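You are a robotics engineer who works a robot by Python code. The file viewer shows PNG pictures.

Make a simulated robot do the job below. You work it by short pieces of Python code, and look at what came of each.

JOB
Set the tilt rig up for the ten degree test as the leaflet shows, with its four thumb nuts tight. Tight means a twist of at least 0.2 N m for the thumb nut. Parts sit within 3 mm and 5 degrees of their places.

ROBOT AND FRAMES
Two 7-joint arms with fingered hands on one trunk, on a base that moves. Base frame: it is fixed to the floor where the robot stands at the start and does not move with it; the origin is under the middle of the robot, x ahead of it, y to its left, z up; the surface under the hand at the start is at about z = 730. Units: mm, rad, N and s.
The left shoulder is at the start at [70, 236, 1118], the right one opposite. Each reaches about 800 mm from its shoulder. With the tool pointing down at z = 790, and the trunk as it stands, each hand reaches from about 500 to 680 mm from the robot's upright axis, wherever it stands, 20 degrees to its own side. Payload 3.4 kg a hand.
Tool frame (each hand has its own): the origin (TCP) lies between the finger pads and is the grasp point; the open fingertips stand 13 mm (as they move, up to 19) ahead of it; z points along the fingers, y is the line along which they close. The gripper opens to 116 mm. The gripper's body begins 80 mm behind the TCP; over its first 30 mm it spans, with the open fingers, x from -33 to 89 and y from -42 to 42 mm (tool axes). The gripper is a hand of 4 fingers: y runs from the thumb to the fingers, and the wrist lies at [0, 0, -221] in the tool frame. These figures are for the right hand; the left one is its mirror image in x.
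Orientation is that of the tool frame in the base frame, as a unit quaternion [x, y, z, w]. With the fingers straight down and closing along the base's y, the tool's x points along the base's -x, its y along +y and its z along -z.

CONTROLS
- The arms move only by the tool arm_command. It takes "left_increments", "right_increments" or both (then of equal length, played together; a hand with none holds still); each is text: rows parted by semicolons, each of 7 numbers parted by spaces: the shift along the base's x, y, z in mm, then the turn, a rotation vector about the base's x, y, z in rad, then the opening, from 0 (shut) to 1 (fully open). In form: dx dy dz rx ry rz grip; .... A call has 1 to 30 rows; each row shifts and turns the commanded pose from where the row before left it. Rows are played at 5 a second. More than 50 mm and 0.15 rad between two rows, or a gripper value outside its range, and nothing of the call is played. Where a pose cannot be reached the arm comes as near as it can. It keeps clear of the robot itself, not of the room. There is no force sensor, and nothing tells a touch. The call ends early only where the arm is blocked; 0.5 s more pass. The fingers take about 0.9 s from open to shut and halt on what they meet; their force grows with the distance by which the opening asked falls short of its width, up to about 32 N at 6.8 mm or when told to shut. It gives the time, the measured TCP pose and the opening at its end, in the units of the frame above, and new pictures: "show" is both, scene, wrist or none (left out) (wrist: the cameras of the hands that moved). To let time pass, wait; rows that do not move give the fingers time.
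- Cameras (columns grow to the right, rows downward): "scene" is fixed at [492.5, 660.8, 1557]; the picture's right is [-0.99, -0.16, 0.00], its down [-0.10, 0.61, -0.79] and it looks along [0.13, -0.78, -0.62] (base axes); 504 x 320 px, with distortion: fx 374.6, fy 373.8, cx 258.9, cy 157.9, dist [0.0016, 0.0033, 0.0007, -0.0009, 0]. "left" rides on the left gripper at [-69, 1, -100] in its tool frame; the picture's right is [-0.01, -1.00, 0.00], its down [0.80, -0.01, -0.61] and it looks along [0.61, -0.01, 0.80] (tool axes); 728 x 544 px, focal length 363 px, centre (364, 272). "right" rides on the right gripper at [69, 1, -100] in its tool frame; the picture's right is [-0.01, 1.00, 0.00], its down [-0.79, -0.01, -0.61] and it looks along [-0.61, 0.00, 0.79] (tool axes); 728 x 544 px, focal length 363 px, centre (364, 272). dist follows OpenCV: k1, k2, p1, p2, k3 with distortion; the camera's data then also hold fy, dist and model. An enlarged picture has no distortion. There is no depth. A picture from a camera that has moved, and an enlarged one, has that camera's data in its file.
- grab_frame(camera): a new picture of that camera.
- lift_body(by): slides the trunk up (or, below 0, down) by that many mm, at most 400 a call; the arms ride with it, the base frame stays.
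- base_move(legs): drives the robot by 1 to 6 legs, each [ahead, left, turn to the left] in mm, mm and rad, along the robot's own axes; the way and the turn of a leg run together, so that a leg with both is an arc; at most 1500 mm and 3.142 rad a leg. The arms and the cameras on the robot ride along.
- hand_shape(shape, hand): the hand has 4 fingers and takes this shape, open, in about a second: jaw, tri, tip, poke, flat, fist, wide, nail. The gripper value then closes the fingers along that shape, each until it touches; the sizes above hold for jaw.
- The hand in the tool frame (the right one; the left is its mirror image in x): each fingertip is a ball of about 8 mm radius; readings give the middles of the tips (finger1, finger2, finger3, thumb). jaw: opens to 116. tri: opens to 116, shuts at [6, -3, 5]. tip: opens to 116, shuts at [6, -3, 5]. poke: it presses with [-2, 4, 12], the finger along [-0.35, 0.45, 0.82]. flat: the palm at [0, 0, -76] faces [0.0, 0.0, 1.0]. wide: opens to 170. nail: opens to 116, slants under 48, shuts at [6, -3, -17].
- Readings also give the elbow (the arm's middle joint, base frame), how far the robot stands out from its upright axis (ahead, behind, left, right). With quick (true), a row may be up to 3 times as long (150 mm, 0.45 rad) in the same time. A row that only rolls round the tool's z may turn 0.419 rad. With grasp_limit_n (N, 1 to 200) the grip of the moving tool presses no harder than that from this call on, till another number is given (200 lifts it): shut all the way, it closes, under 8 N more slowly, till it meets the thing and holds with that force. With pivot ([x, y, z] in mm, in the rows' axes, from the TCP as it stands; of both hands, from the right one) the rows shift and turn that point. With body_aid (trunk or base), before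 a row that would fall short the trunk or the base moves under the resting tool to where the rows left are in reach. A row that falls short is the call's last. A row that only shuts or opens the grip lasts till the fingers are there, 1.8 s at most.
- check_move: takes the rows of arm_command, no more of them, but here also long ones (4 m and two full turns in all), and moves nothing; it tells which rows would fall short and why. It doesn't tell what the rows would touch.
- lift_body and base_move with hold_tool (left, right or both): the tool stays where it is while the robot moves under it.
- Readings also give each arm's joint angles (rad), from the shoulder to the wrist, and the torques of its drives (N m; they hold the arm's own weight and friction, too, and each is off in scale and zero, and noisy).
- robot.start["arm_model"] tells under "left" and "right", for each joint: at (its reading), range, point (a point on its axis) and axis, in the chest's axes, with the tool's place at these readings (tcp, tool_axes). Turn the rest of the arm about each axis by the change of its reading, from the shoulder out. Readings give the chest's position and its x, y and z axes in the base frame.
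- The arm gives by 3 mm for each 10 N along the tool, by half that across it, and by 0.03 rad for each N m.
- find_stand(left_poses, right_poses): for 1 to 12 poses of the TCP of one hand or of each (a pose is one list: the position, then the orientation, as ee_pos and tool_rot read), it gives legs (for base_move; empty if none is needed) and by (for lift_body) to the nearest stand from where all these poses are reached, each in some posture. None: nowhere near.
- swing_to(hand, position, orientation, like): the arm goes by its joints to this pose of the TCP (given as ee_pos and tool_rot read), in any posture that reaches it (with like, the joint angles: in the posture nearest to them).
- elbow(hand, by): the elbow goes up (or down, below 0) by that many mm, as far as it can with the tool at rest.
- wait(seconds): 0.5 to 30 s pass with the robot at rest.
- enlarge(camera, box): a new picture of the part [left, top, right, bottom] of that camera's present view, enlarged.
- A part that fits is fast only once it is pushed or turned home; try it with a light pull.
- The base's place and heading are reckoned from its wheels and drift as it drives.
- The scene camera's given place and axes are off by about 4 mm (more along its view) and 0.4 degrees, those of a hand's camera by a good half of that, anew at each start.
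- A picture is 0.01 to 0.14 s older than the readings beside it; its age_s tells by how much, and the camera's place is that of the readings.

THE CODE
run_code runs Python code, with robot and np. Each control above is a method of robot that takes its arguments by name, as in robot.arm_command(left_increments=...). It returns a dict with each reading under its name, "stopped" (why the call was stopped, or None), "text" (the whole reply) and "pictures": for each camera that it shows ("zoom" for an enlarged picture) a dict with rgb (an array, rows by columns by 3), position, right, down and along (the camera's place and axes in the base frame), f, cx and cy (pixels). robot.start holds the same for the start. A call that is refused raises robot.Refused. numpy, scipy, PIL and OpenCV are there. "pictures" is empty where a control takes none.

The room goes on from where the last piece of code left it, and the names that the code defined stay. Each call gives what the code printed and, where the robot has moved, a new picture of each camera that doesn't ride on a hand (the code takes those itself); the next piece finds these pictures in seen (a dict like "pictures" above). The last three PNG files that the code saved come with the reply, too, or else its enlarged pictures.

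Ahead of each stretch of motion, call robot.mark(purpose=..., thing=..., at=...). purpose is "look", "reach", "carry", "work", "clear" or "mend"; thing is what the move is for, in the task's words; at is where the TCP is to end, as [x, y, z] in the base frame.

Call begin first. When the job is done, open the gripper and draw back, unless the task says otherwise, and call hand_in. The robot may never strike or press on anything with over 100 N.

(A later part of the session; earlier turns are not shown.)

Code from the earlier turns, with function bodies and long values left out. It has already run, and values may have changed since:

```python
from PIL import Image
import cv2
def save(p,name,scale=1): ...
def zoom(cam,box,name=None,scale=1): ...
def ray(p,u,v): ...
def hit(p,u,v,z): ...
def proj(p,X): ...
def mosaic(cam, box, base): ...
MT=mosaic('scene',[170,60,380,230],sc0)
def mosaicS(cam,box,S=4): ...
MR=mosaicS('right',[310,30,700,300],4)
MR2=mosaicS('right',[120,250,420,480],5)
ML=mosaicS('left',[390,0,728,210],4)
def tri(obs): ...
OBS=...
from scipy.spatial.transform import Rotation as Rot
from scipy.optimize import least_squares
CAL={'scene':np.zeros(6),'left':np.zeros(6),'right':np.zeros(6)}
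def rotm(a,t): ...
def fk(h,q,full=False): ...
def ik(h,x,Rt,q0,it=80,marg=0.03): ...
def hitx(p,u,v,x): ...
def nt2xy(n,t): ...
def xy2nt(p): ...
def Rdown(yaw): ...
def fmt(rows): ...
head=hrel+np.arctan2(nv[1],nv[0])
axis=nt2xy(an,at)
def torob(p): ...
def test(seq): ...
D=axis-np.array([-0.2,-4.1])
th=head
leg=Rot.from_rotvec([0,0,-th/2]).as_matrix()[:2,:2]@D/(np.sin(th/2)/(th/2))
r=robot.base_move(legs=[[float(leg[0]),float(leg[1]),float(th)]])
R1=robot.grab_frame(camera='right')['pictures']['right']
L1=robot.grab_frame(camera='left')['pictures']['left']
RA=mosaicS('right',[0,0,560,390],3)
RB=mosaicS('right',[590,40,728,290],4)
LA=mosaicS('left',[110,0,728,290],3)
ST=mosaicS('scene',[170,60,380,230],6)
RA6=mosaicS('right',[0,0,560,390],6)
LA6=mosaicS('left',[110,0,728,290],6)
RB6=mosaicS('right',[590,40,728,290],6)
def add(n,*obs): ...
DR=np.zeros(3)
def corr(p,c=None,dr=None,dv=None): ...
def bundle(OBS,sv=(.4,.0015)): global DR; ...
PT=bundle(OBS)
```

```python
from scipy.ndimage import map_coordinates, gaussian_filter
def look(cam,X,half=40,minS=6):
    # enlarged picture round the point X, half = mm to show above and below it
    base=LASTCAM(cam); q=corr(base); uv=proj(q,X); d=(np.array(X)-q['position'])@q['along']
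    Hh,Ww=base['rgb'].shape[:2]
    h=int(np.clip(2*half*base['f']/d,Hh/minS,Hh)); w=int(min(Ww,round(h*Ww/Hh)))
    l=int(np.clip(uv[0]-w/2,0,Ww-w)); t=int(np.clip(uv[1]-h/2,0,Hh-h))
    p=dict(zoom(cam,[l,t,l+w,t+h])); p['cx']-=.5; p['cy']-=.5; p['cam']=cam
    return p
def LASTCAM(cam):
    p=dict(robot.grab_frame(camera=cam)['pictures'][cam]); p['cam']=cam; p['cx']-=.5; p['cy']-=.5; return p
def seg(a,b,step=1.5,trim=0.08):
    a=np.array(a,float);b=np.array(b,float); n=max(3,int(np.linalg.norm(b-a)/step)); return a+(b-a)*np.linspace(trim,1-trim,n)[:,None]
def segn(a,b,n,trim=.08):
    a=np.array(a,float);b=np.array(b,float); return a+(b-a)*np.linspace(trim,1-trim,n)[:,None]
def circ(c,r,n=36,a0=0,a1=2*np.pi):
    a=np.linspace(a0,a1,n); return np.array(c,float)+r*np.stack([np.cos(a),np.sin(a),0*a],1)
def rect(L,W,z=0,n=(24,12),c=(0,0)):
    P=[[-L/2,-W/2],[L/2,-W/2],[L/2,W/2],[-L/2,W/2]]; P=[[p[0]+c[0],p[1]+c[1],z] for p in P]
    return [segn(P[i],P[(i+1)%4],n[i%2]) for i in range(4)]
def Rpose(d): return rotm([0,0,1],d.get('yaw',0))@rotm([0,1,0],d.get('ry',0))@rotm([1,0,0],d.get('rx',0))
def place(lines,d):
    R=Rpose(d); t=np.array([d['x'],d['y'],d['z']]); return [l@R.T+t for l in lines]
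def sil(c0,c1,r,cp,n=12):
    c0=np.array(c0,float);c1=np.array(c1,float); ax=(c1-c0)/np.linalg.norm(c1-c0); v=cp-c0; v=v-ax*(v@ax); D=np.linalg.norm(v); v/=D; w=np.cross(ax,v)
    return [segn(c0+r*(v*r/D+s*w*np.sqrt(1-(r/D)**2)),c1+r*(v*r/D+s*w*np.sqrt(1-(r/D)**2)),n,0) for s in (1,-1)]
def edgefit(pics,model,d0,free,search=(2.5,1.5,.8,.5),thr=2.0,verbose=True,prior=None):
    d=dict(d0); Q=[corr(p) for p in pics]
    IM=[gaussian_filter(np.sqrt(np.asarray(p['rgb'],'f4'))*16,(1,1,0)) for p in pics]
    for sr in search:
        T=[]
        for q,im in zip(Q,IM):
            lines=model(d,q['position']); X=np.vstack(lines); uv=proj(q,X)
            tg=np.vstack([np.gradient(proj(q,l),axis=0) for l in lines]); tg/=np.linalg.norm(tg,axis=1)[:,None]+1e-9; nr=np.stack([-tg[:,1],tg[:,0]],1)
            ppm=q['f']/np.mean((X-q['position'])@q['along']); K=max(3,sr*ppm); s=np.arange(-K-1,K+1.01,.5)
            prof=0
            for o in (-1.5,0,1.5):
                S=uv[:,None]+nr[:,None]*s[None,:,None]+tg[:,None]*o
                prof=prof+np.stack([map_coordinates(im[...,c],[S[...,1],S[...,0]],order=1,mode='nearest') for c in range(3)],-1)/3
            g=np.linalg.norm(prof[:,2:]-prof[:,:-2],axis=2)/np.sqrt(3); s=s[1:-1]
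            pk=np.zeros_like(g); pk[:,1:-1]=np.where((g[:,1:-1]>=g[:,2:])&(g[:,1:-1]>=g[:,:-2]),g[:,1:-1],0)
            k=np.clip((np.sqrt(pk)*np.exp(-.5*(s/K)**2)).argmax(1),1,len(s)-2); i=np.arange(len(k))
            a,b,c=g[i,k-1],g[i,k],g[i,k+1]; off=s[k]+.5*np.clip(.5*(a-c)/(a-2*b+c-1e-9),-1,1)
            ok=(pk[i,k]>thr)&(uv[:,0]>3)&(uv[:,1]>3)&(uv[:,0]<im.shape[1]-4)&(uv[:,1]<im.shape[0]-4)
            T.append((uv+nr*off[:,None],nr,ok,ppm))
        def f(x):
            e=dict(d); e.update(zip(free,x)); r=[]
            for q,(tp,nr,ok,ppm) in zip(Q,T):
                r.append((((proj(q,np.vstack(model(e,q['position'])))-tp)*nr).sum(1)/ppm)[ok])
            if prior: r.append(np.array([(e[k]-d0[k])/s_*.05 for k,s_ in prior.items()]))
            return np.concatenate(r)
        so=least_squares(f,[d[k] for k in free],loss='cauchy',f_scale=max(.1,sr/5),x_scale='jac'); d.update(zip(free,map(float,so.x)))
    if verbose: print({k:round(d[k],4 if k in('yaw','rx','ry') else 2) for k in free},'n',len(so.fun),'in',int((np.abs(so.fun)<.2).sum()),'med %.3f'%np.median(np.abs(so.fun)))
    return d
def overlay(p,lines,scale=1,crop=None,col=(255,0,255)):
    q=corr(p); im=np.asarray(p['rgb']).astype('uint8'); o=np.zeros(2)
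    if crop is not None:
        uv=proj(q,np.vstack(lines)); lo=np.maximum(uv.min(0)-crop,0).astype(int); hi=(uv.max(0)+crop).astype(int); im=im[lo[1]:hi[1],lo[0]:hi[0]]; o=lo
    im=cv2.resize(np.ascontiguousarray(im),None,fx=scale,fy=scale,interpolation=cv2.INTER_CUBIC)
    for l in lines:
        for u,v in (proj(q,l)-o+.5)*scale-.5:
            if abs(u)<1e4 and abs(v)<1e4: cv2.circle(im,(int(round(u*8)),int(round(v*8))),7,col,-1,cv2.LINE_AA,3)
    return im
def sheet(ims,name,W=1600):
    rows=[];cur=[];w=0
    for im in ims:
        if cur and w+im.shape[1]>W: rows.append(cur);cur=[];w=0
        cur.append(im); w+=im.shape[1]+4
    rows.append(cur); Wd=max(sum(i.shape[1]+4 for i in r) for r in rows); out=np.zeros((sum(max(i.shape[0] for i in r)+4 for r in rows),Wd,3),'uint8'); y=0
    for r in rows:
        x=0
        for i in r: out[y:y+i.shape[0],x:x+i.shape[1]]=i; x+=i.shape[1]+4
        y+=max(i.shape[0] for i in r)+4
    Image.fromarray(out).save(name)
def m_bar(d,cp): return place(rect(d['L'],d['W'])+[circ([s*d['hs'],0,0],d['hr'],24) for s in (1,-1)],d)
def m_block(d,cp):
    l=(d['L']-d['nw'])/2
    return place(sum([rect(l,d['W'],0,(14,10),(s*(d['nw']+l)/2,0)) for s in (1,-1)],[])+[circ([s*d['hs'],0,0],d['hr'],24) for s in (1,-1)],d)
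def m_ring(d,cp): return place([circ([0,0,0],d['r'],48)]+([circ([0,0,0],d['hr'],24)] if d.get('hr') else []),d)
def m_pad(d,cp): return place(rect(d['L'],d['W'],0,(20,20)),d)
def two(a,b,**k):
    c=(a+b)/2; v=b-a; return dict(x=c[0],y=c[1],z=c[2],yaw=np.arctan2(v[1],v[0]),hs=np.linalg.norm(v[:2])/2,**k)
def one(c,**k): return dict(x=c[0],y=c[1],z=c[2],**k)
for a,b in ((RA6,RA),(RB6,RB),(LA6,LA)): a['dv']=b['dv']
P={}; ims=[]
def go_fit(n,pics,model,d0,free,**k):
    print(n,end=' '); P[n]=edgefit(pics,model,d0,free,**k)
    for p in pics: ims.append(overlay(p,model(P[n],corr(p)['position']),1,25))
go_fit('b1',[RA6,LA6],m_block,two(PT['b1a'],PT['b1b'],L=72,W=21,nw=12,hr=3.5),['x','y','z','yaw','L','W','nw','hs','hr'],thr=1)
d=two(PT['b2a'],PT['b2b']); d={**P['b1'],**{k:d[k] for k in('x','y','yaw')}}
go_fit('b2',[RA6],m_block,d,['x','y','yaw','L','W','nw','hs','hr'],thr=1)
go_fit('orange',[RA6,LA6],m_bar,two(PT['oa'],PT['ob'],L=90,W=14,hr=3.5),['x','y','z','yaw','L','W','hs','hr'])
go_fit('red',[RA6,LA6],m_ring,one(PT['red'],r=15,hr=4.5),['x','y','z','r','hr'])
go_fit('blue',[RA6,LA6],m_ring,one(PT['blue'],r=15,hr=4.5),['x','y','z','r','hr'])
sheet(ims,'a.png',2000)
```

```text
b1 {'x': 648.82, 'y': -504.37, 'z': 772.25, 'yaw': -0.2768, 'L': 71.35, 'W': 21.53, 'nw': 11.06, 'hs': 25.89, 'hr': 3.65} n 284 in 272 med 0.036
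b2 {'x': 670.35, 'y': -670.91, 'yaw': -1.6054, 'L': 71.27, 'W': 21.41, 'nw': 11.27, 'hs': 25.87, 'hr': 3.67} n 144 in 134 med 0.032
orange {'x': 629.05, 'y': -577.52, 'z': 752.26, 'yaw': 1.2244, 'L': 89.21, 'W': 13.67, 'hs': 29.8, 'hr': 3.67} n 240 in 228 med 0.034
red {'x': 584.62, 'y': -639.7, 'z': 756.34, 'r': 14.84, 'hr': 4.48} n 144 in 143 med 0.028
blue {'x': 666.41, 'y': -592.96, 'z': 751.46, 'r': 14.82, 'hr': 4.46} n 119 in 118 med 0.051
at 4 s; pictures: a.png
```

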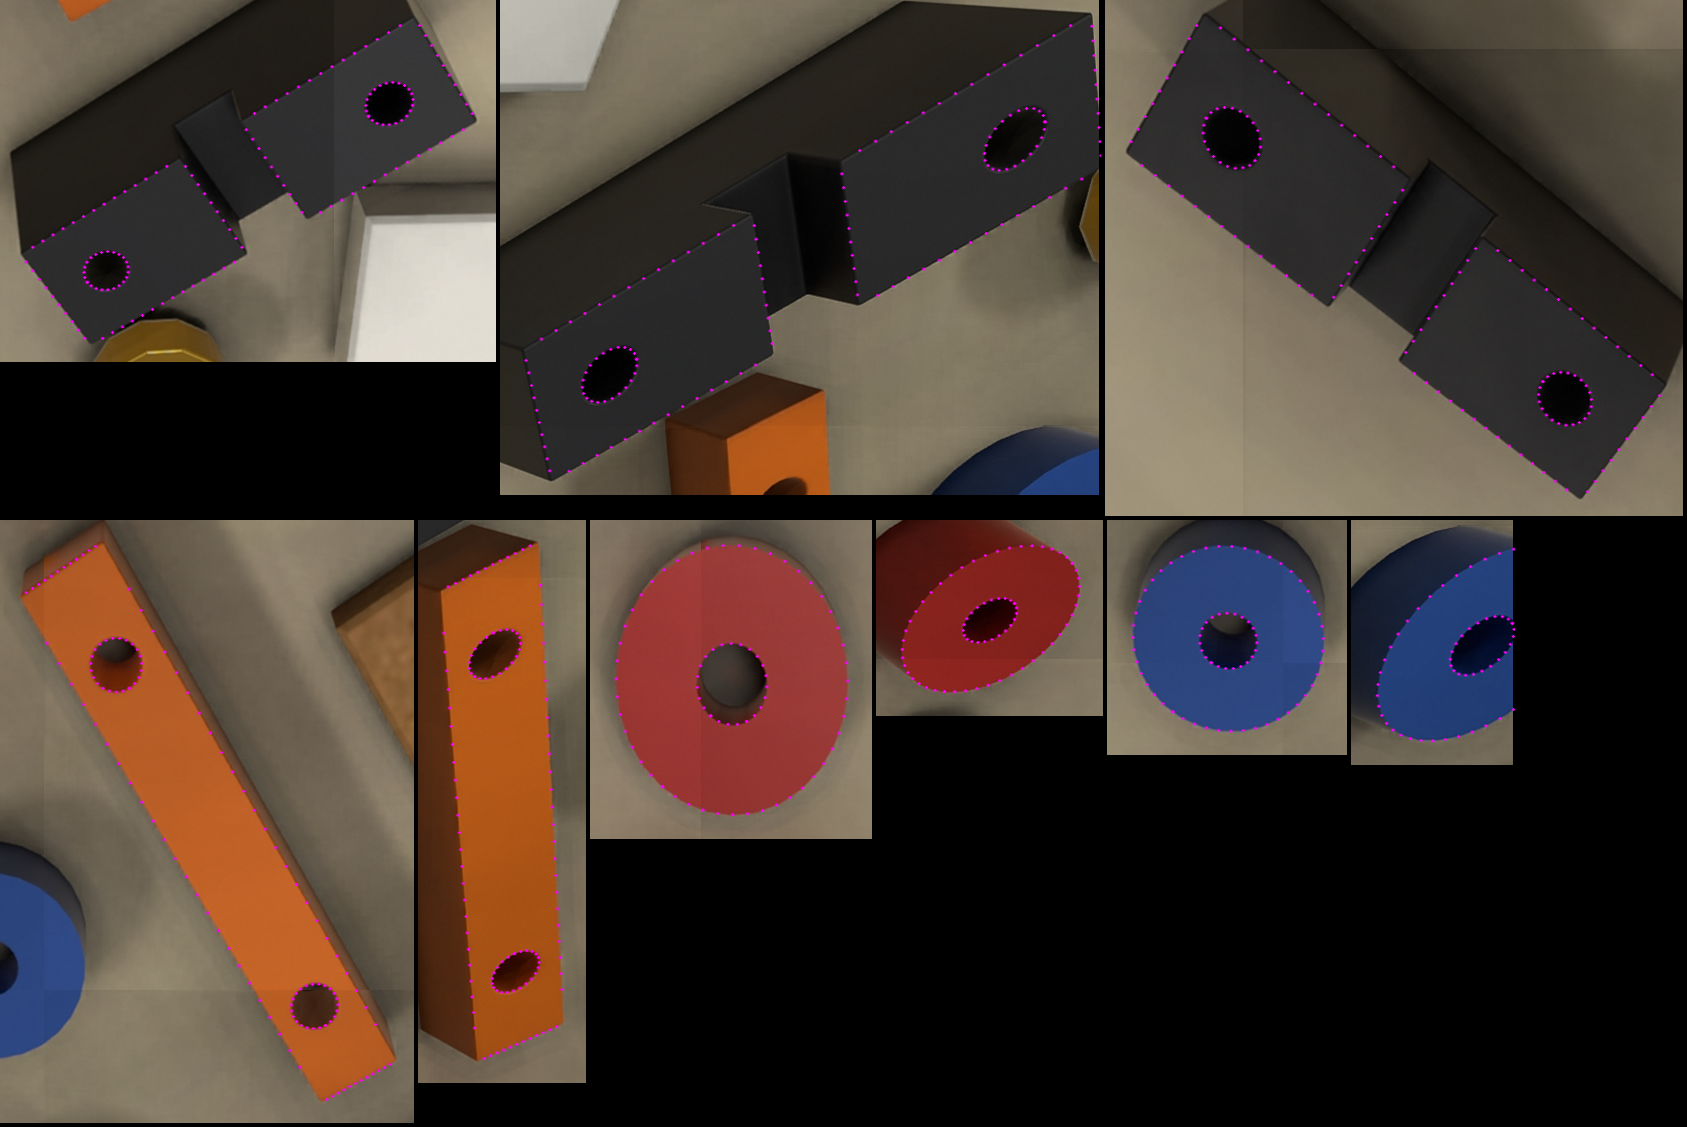

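```python
def m_plate(d,cp,parts='edge stud post slot'):
    R=Rpose(d); t=np.array([d['x'],d['y'],d['z']]); c=R.T@(cp-t); L=[]
    if 'edge' in parts: L+=rect(d['u1']-d['u0'],d['Wp'],-.3,(60,40),((d['u1']+d['u0'])/2,0))
    if 'stud' in parts:
        for su in(-1,1):
            for sv in(-1,1):
                L+=sil([su*26,sv*d['sv'],4],[su*26,sv*d['sv'],42],d['sr'],c,14)+[circ([su*26,sv*d['sv'],d['sh']],d['st'],14)]
    if 'post' in parts: L+=sil([d['pu'],d['pv'],4],[d['pu'],d['pv'],46],d['pr'],c,14)
    if 'slot' in parts: L+=rect(d['sL'],d['sW'],d['sz'],(30,4),(d['su'],d['slv']))
    return place(L,d)
u=(PT['B']-PT['A']); yaw=np.arctan2(u[1],u[0]); u=np.array([np.cos(yaw),np.sin(yaw),0]); v=np.array([-u[1],u[0],0]); o=(PT['A']+PT['B'])/2+72*v; o[2]=745.5
for k in ('P1','P2','P3','post','sl1','sl2','sl3','sl4'): print(k,(PT[k]-o)@u,(PT[k]-o)@v)
PL=dict(x=o[0],y=o[1],z=745.5,yaw=yaw,u0=-54,u1=243,Wp=188,sv=72,sr=3,sh=52.7,st=2,pu=179,pv=0,pr=4,sL=90.5,sW=6.8,sz=12.5,su=190,slv=70)
ims=[]
go_fit('plate',[LA6,RB6,MR,ML],m_plate,PL,['x','y','z','yaw','u0','u1','Wp','sv','sr','sh','pu','pv','pr','sL','sW','sz','su','slv'],search=(3,2,1,.6),thr=1)
sheet([cv2.resize(i,None,fx=.5,fy=.5,interpolation=cv2.INTER_AREA) for i in ims],'a.png',2000)
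# ---- motion
from scipy.spatial.transform import Slerp
LAST=r
def meas(h,r=None):
    r=r or LAST; return np.array(r[h+'_ee_pos'],float),Rot.from_quat(r[h+'_tool_rot']).as_matrix()
CMD={h:[*meas(h),1.0] for h in('left','right')}
def dense(start,wps,blend=40):
    pts=[start]+[list(w) for w in wps]
    for i in range(1,len(pts)):
        pts[i]=[np.array(pts[i][0],float)]+[pts[i][k] if len(pts[i])>k and pts[i][k] is not None else pts[i-1][k] for k in(1,2)]
    def lerp(a,b,s): return [a[0]+(b[0]-a[0])*s,Rot.from_rotvec(s*Rot.from_matrix(b[1]@a[1].T).as_rotvec()).as_matrix()@a[1],a[2]+(b[2]-a[2])*s]
    out=[pts[0]]; n=len(pts); Ls=[max(1e-6,np.linalg.norm(pts[i+1][0]-pts[i][0])) for i in range(n-1)]
    for i in range(n-1):
        s0=0 if i==0 else min(.5,blend/Ls[i]); s1=1 if i==n-2 else 1-min(.5,blend/Ls[i])
        out+=[lerp(pts[i],pts[i+1],s) for s in np.linspace(s0,s1,30)]
        if i<n-2:
            a=out[-1]; c=lerp(pts[i+1],pts[i+2],min(.5,blend/Ls[i+1]))
            out+=[lerp(lerp(a,pts[i+1],s),lerp(pts[i+1],c,s),s) for s in np.linspace(0,1,20)]
    return out,lerp
def plan(h,wps,v=42,w=.135,n=None,blend=40,ease=True):
    D,lerp=dense(CMD[h],wps,blend)
    c=np.array([max(np.linalg.norm(b[0]-a[0])/v,np.linalg.norm(Rot.from_matrix(b[1]@a[1].T).as_rotvec())/w,abs(b[2]-a[2])/.3,1e-9) for a,b in zip(D,D[1:])]); S=np.r_[0,np.cumsum(c)]
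    def prof(n): 
        k=np.arange(n); return np.minimum(1,np.minimum((k+1)/2.2,(n-k)/3.)) if ease else np.ones(n)
    m=1
    while prof(m).sum()<S[-1]: m+=1
    m=max(m,n or 0); pr=prof(m); ss=np.cumsum(pr)/pr.sum()*S[-1]; out=[]
    for s in ss:
        i=min(np.searchsorted(S,s)-1,len(c)-1); out.append(lerp(D[i],D[i+1],min(1,(s-S[i])/c[i])))
    return out
def torows(h,poses):
    a=CMD[h]; rows=[]
    for b in poses: rows.append([*(b[0]-a[0]),*Rot.from_matrix(b[1]@a[1].T).as_rotvec(),float(np.clip(b[2],0,1))]); a=b
    return rows
def heading(R): return np.degrees(np.arctan2(R[1,0],R[0,0]))%360
def status(h='right'):
    p,R=meas(h); print(h[0],'t',LAST['clock'],'pos',p,'err',p-CMD[h][0],'rot err',Rot.from_matrix(R@CMD[h][1].T).as_rotvec()*1e3,'hd %.1f'%heading(R),'gap',LAST[h+'_finger_gap'],'q',np.array(LAST[h+'_joint angles']),'chest',np.array(LAST['chest position']),LAST['stopped'] or '')
def play(right=None,left=None,check=False,quiet=False,**kw):
    global LAST
    H={h:p for h,p in(('right',right),('left',left)) if p}; n=max(len(p) for p in H.values())
    for h in H: H[h]=H[h]+[H[h][-1]]*(n-len(H[h]))
    if check:
        t=robot.check_move(**{h+'_increments':fmt(torows(h,p[::-1][::int(np.ceil(n/30))][::-1])) for h,p in H.items()})['text']; print(n,'rows:',t.split('fingertips')[0]); return t.startswith('every row')
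    for i in range(0,n,30):
        LAST=robot.arm_command(**{h+'_increments':fmt(torows(h,p[i:i+30])) for h,p in H.items()},**kw)
        for h,p in H.items(): CMD[h]=list(p[i:i+30][-1])
        if LAST['stopped']: print(LAST['text']); break
    if not quiet:
        for h in H: status(h)
    return not LAST['stopped']
Cl=np.r_[nt2xy(-230,55),925]; T=np.r_[nt2xy(140,-150),785]; dh=(T-Cl)*[1,1,0]; dh/=np.linalg.norm(dh); a=np.radians(41)
zt=dh*np.cos(a)-np.array([0,0,np.sin(a)]); xt=dh*np.sin(a)+np.array([0,0,np.cos(a)]); RL=np.stack([xt,np.cross(zt,xt),zt],1); PLft=Cl-RL@[-69,1,-100]
print(PLft,Rot.from_matrix(RL@CMD['left'][1].T).as_rotvec())
b=P['b1']
lp=plan('left',[(np.r_[nt2xy(40,0),1000],Rot.from_rotvec(.6*Rot.from_matrix(RL@CMD['left'][1].T).as_rotvec()).as_matrix()@CMD['left'][1]),(PLft,RL)],blend=120)
rp=plan('right',[([b['x'],b['y'],830],Rdown(b['yaw']+np.pi),.40)],n=len(lp))
play(rp,lp,check=True)
```

```text
P1 -53.66097334119192 -94.32731032660666
P2 242.9332456933144 -94.42543705752067
P3 243.0216539133805 93.01535082383218
post 179.02203943065268 -0.759874025097927
sl1 143.7034852807527 67.58417267408878
sl2 143.5078338316373 74.14475244568607
sl3 234.10339110183614 74.41925693813376
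sl4 234.1816205786572 67.46158367638967
plate {'x': 429.54, 'y': -188.64, 'z': 746.06, 'yaw': -1.7763, 'u0': -54.19, 'u1': 243.37, 'Wp': 188.58, 'sv': 71.49, 'sr': 2.8, 'sh': 52.06, 'pu': 178.93, 'pv': 0.02, 'pr': 3.9, 'sL': 90.58, 'sW': 6.83, 'sz': 11.81, 'su': 188.74, 'slv': 71.78} n 1109 in 805 med 0.105
[212.91 -69.56 911.47] [-0.95  0.06  1.53]
16 rows: every row is in reach
left
at 4 s; pictures: scene, a.png
```

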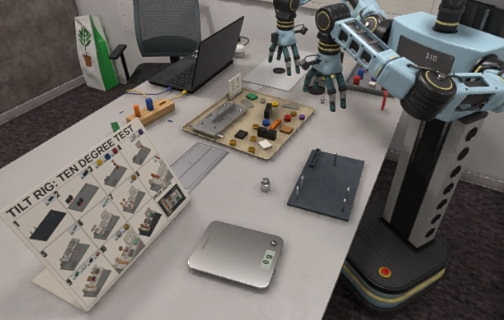

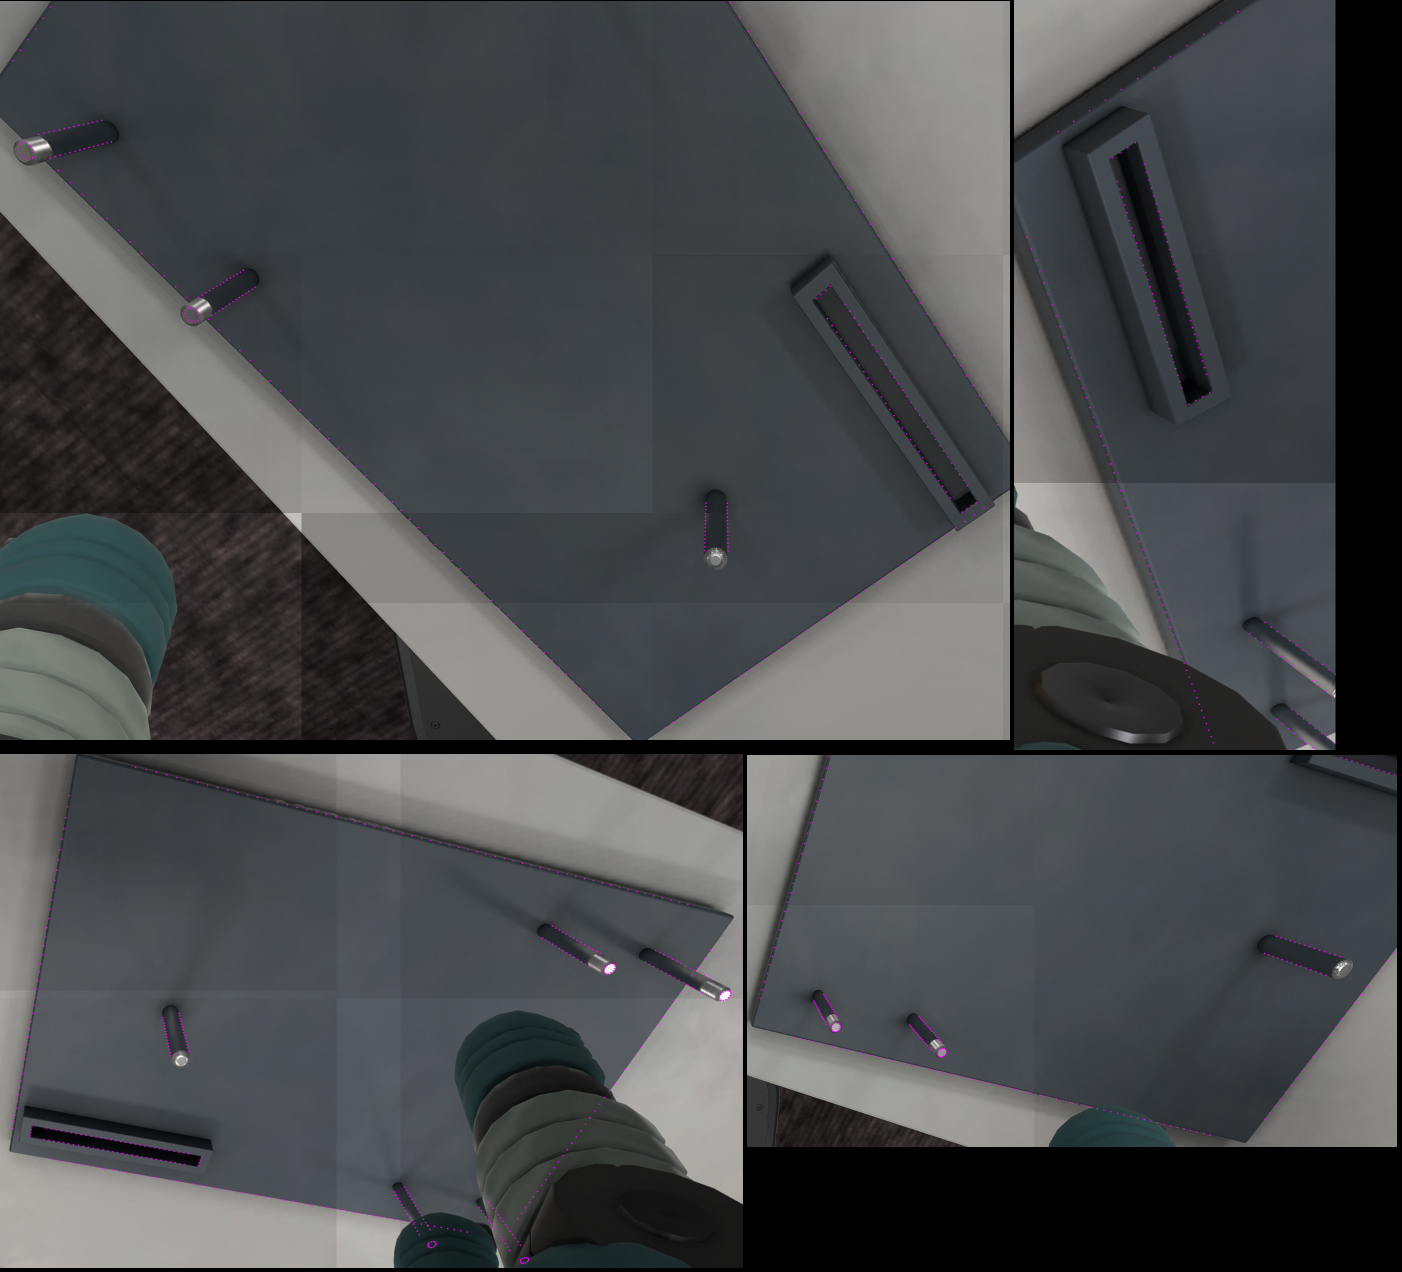

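```python
robot.mark(purpose='reach',thing='first bearing block',at=[b['x'],b['y'],830])
play(rp,lp)
R2=LASTCAM('right'); L2=LASTCAM('left'); save(R2,'a.png',1.5); save(L2,'b.png',1.5)
print(LAST['text'])
```

```text
r t 8.0 pos [ 648.1 -504.9  830.9] err [-0.72 -0.53  0.9 ] rot err [-5.95  0.83 -0.17] hd 164.1 gap 46.5 q [-0.76  2.11  0.36  1.9   1.83 -1.02 -0.05] chest [  95.7 -505.5 1116.7] 
l t 8.0 pos [211.9 -71.4 913.1] err [-1.01 -1.84  1.63] rot err [ 2.24 -0.08  2.35] hd 313.6 gap 115.8 q [ 1.05  1.7  -1.27  2.06 -0.75  1.08  0.13] chest [  95.7 -505.5 1116.7] 
clock: 8.0
left_ee_pos: [211.9, -71.4, 913.1]
left_tool_rot: [0.837, -0.358, 0.381, 0.162]
left_finger_gap: 115.8
left_shape: jaw
left_fingertips: [[-19.6, 65.3, 4.6], [19.2, 66.2, 5.3], [19.6, -66.1, 5.3], [-19.2, -66.8, 5.9]]
left_joint angles: [1.047, 1.698, -1.269, 2.065, -0.747, 1.08, 0.133]
left_joint torques: [4.6, 5.0, 5.56, 0.08, 0.63, -0.06, 0.03]
left_elbow: [-182.4, -67.9, 1125.3]
right_ee_pos: [648.1, -504.9, 830.9]
right_tool_rot: [0.138, 0.99, -0.003, 0.0]
right_finger_gap: 46.5
right_shape: jaw
right_fingertips: [[19.9, 30.8, 3.8], [-19.8, 31.3, 4.9], [-19.4, -30.6, 4.5], [18.7, -30.4, 3.7]]
right_joint angles: [-0.761, 2.112, 0.36, 1.899, 1.827, -1.019, -0.054]
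right_joint torques: [8.84, 4.7, 5.05, -1.26, 0.04, -0.06, 0.04]
right_elbow: [538.0, -744.1, 1208.6]
left joints allow a turn about the tool's z of: [3.142, -2.793]
right joints allow a turn about the tool's z of: [3.316, -2.967]
trunk travel left (down, up): [-625.0, 315.0]
robot x, y, heading: [94.9, -504.5, 0.681]
stands out: [500.0, 263.0, 572.0, 541.0]
chest position: [95.7, -505.5, 1116.7]
chest axes: [[0.7735, 0.6337, -0.0018], [-0.6337, 0.7736, -0.0001], [0.0013, 0.0012, 1.0]]
at 8 s; pictures: scene, a.png, b.png
```

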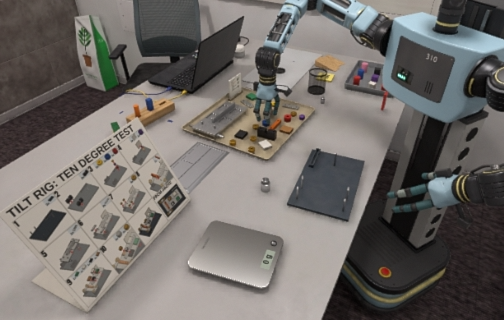

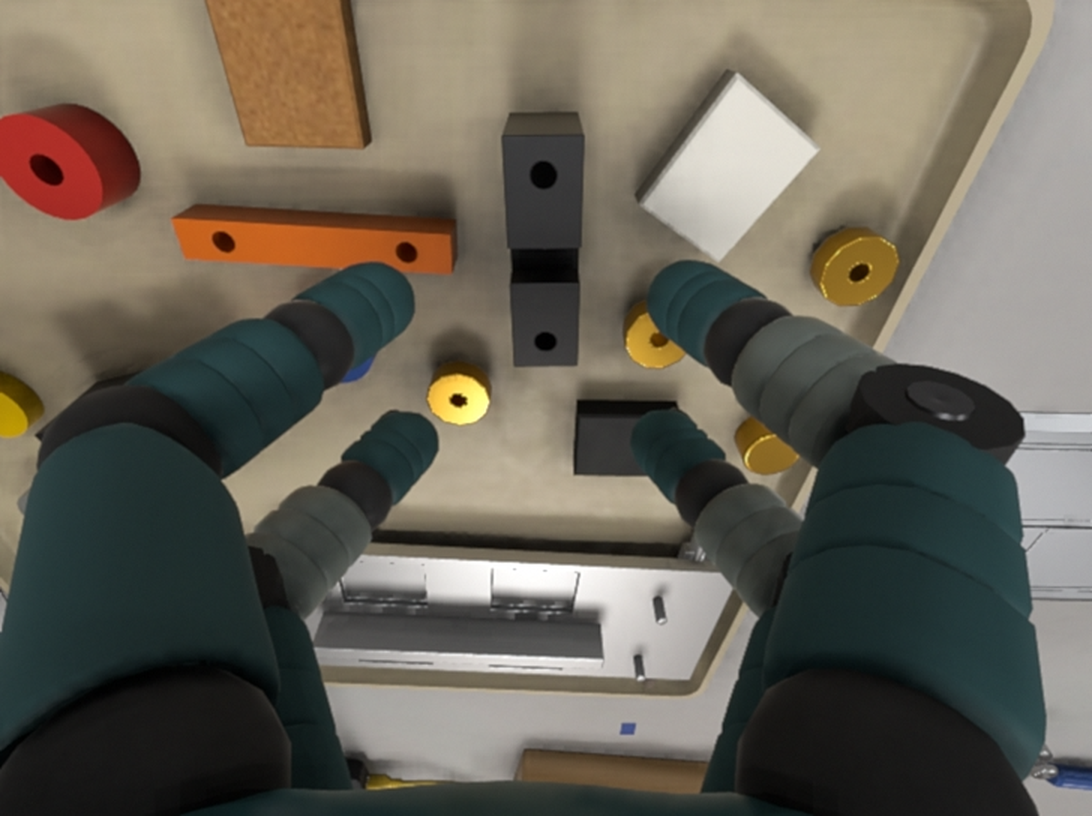

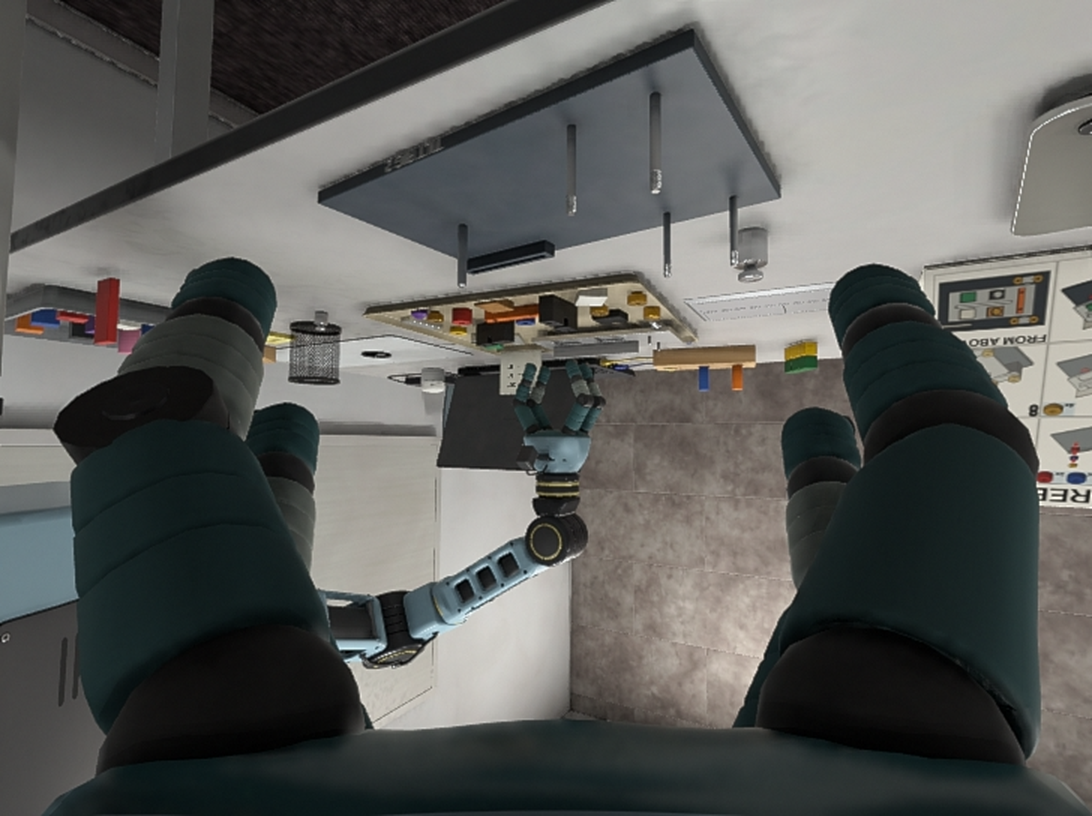

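```python
def mos(cam,box,S=4):
    p=mosaicS(cam,box,S); p['cam']=cam; return p
RC=mos('right',[0,0,728,480],3); LB=mos('left',[190,0,540,280],6)
save(RC,'b.png',.8); Image.fromarray(LB['rgb'][::-1,::-1]).resize((1750,1400)).save('c.png')
ims=[]
def keyobs(n,p,model,d0,free,keys,**k):
    print(n,end=' '); d=edgefit([p],model,d0,free,**k); ims.append(overlay(p,model(d,corr(p)['position']),1,25))
    for kn,loc in keys(d).items():
        uv=proj(corr(p),place([np.array([loc],float)],d)[0][0]); OBS[kn]=[o for o in OBS.get(kn,[]) if tuple(np.round(o[0]['position']))!=tuple(np.round(p['position']))]+[(p,*uv)]
    return d
for p in (RA6,LA6,RC):
    keyobs('b1',p,m_block,P['b1'],['x','y','yaw','L','W','nw','hs','hr'],lambda d:{'b1a':[-d['hs'],0,0],'b1b':[d['hs'],0,0]},thr=1,search=(4,2,1,.5))
    keyobs('orange',p,m_bar,P['orange'],['x','y','yaw','L','W','hs','hr'],lambda d:{'oa':[-d['hs'],0,0],'ob':[d['hs'],0,0]},search=(4,2,1,.5))
    keyobs('red',p,m_ring,P['red'],['x','y','r','hr'],lambda d:{'red':[0,0,0]},search=(4,2,1,.5))
for n in ('n1','n2','n3'):
    for p in (RA6,RC): keyobs(n,p,m_ring,one(PT[n],r=12.5,hr=3.2),['x','y','r','hr'],lambda d:{n:[0,0,0]},search=(3,2,1,.5))
sheet(ims,'a.png',2000)
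```

```text
b1 {'x': 648.76, 'y': -504.36, 'yaw': -0.2769, 'L': 71.4, 'W': 21.5, 'nw': 11.06, 'hs': 25.82, 'hr': 3.63} n 144 in 135 med 0.038
orange {'x': 629.03, 'y': -577.54, 'yaw': 1.2252, 'L': 89.48, 'W': 13.65, 'hs': 29.8, 'hr': 3.69} n 120 in 120 med 0.029
red {'x': 584.65, 'y': -639.7, 'r': 14.83, 'hr': 4.49} n 72 in 72 med 0.028
b1 {'x': 648.85, 'y': -504.37, 'yaw': -0.2764, 'L': 71.38, 'W': 21.56, 'nw': 11.06, 'hs': 25.95, 'hr': 3.67} n 139 in 133 med 0.024
orange {'x': 629.06, 'y': -577.5, 'yaw': 1.2238, 'L': 89.15, 'W': 13.68, 'hs': 29.77, 'hr': 3.65} n 120 in 120 med 0.033
red {'x': 584.59, 'y': -639.71, 'r': 14.85, 'hr': 4.48} n 72 in 72 med 0.024
b1 {'x': 648.12, 'y': -504.24, 'yaw': -0.2748, 'L': 73.49, 'W': 21.54, 'nw': 13.99, 'hs': 25.79, 'hr': 3.02} n 101 in 93 med 0.018
orange {'x': 628.57, 'y': -577.0, 'yaw': 1.2256, 'L': 88.47, 'W': 16.51, 'hs': 29.67, 'hr': 3.38} n 59 in 53 med 0.018
red {'x': 583.2, 'y': -638.28, 'r': 14.73, 'hr': 4.44} n 61 in 61 med 0.025
n1 {'x': 701.51, 'y': -556.11, 'r': 12.47, 'hr': 3.44} n 72 in 64 med 0.083
n1 {'x': 699.27, 'y': -555.35, 'r': 11.91, 'hr': 3.3} n 72 in 54 med 0.102
n2 {'x': 696.33, 'y': -474.11, 'r': 12.59, 'hr': 3.34} n 72 in 64 med 0.092
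n2 {'x': 693.95, 'y': -473.53, 'r': 12.26, 'hr': 3.38} n 50 in 38 med 0.067
n3 {'x': 689.77, 'y': -404.2, 'r': 12.35, 'hr': 3.31} n 72 in 58 med 0.106
n3 {'x': 687.28, 'y': -404.33, 'r': 12.29, 'hr': 3.31} n 72 in 62 med 0.112
at 8 s; pictures: b.png, c.png, a.png
```

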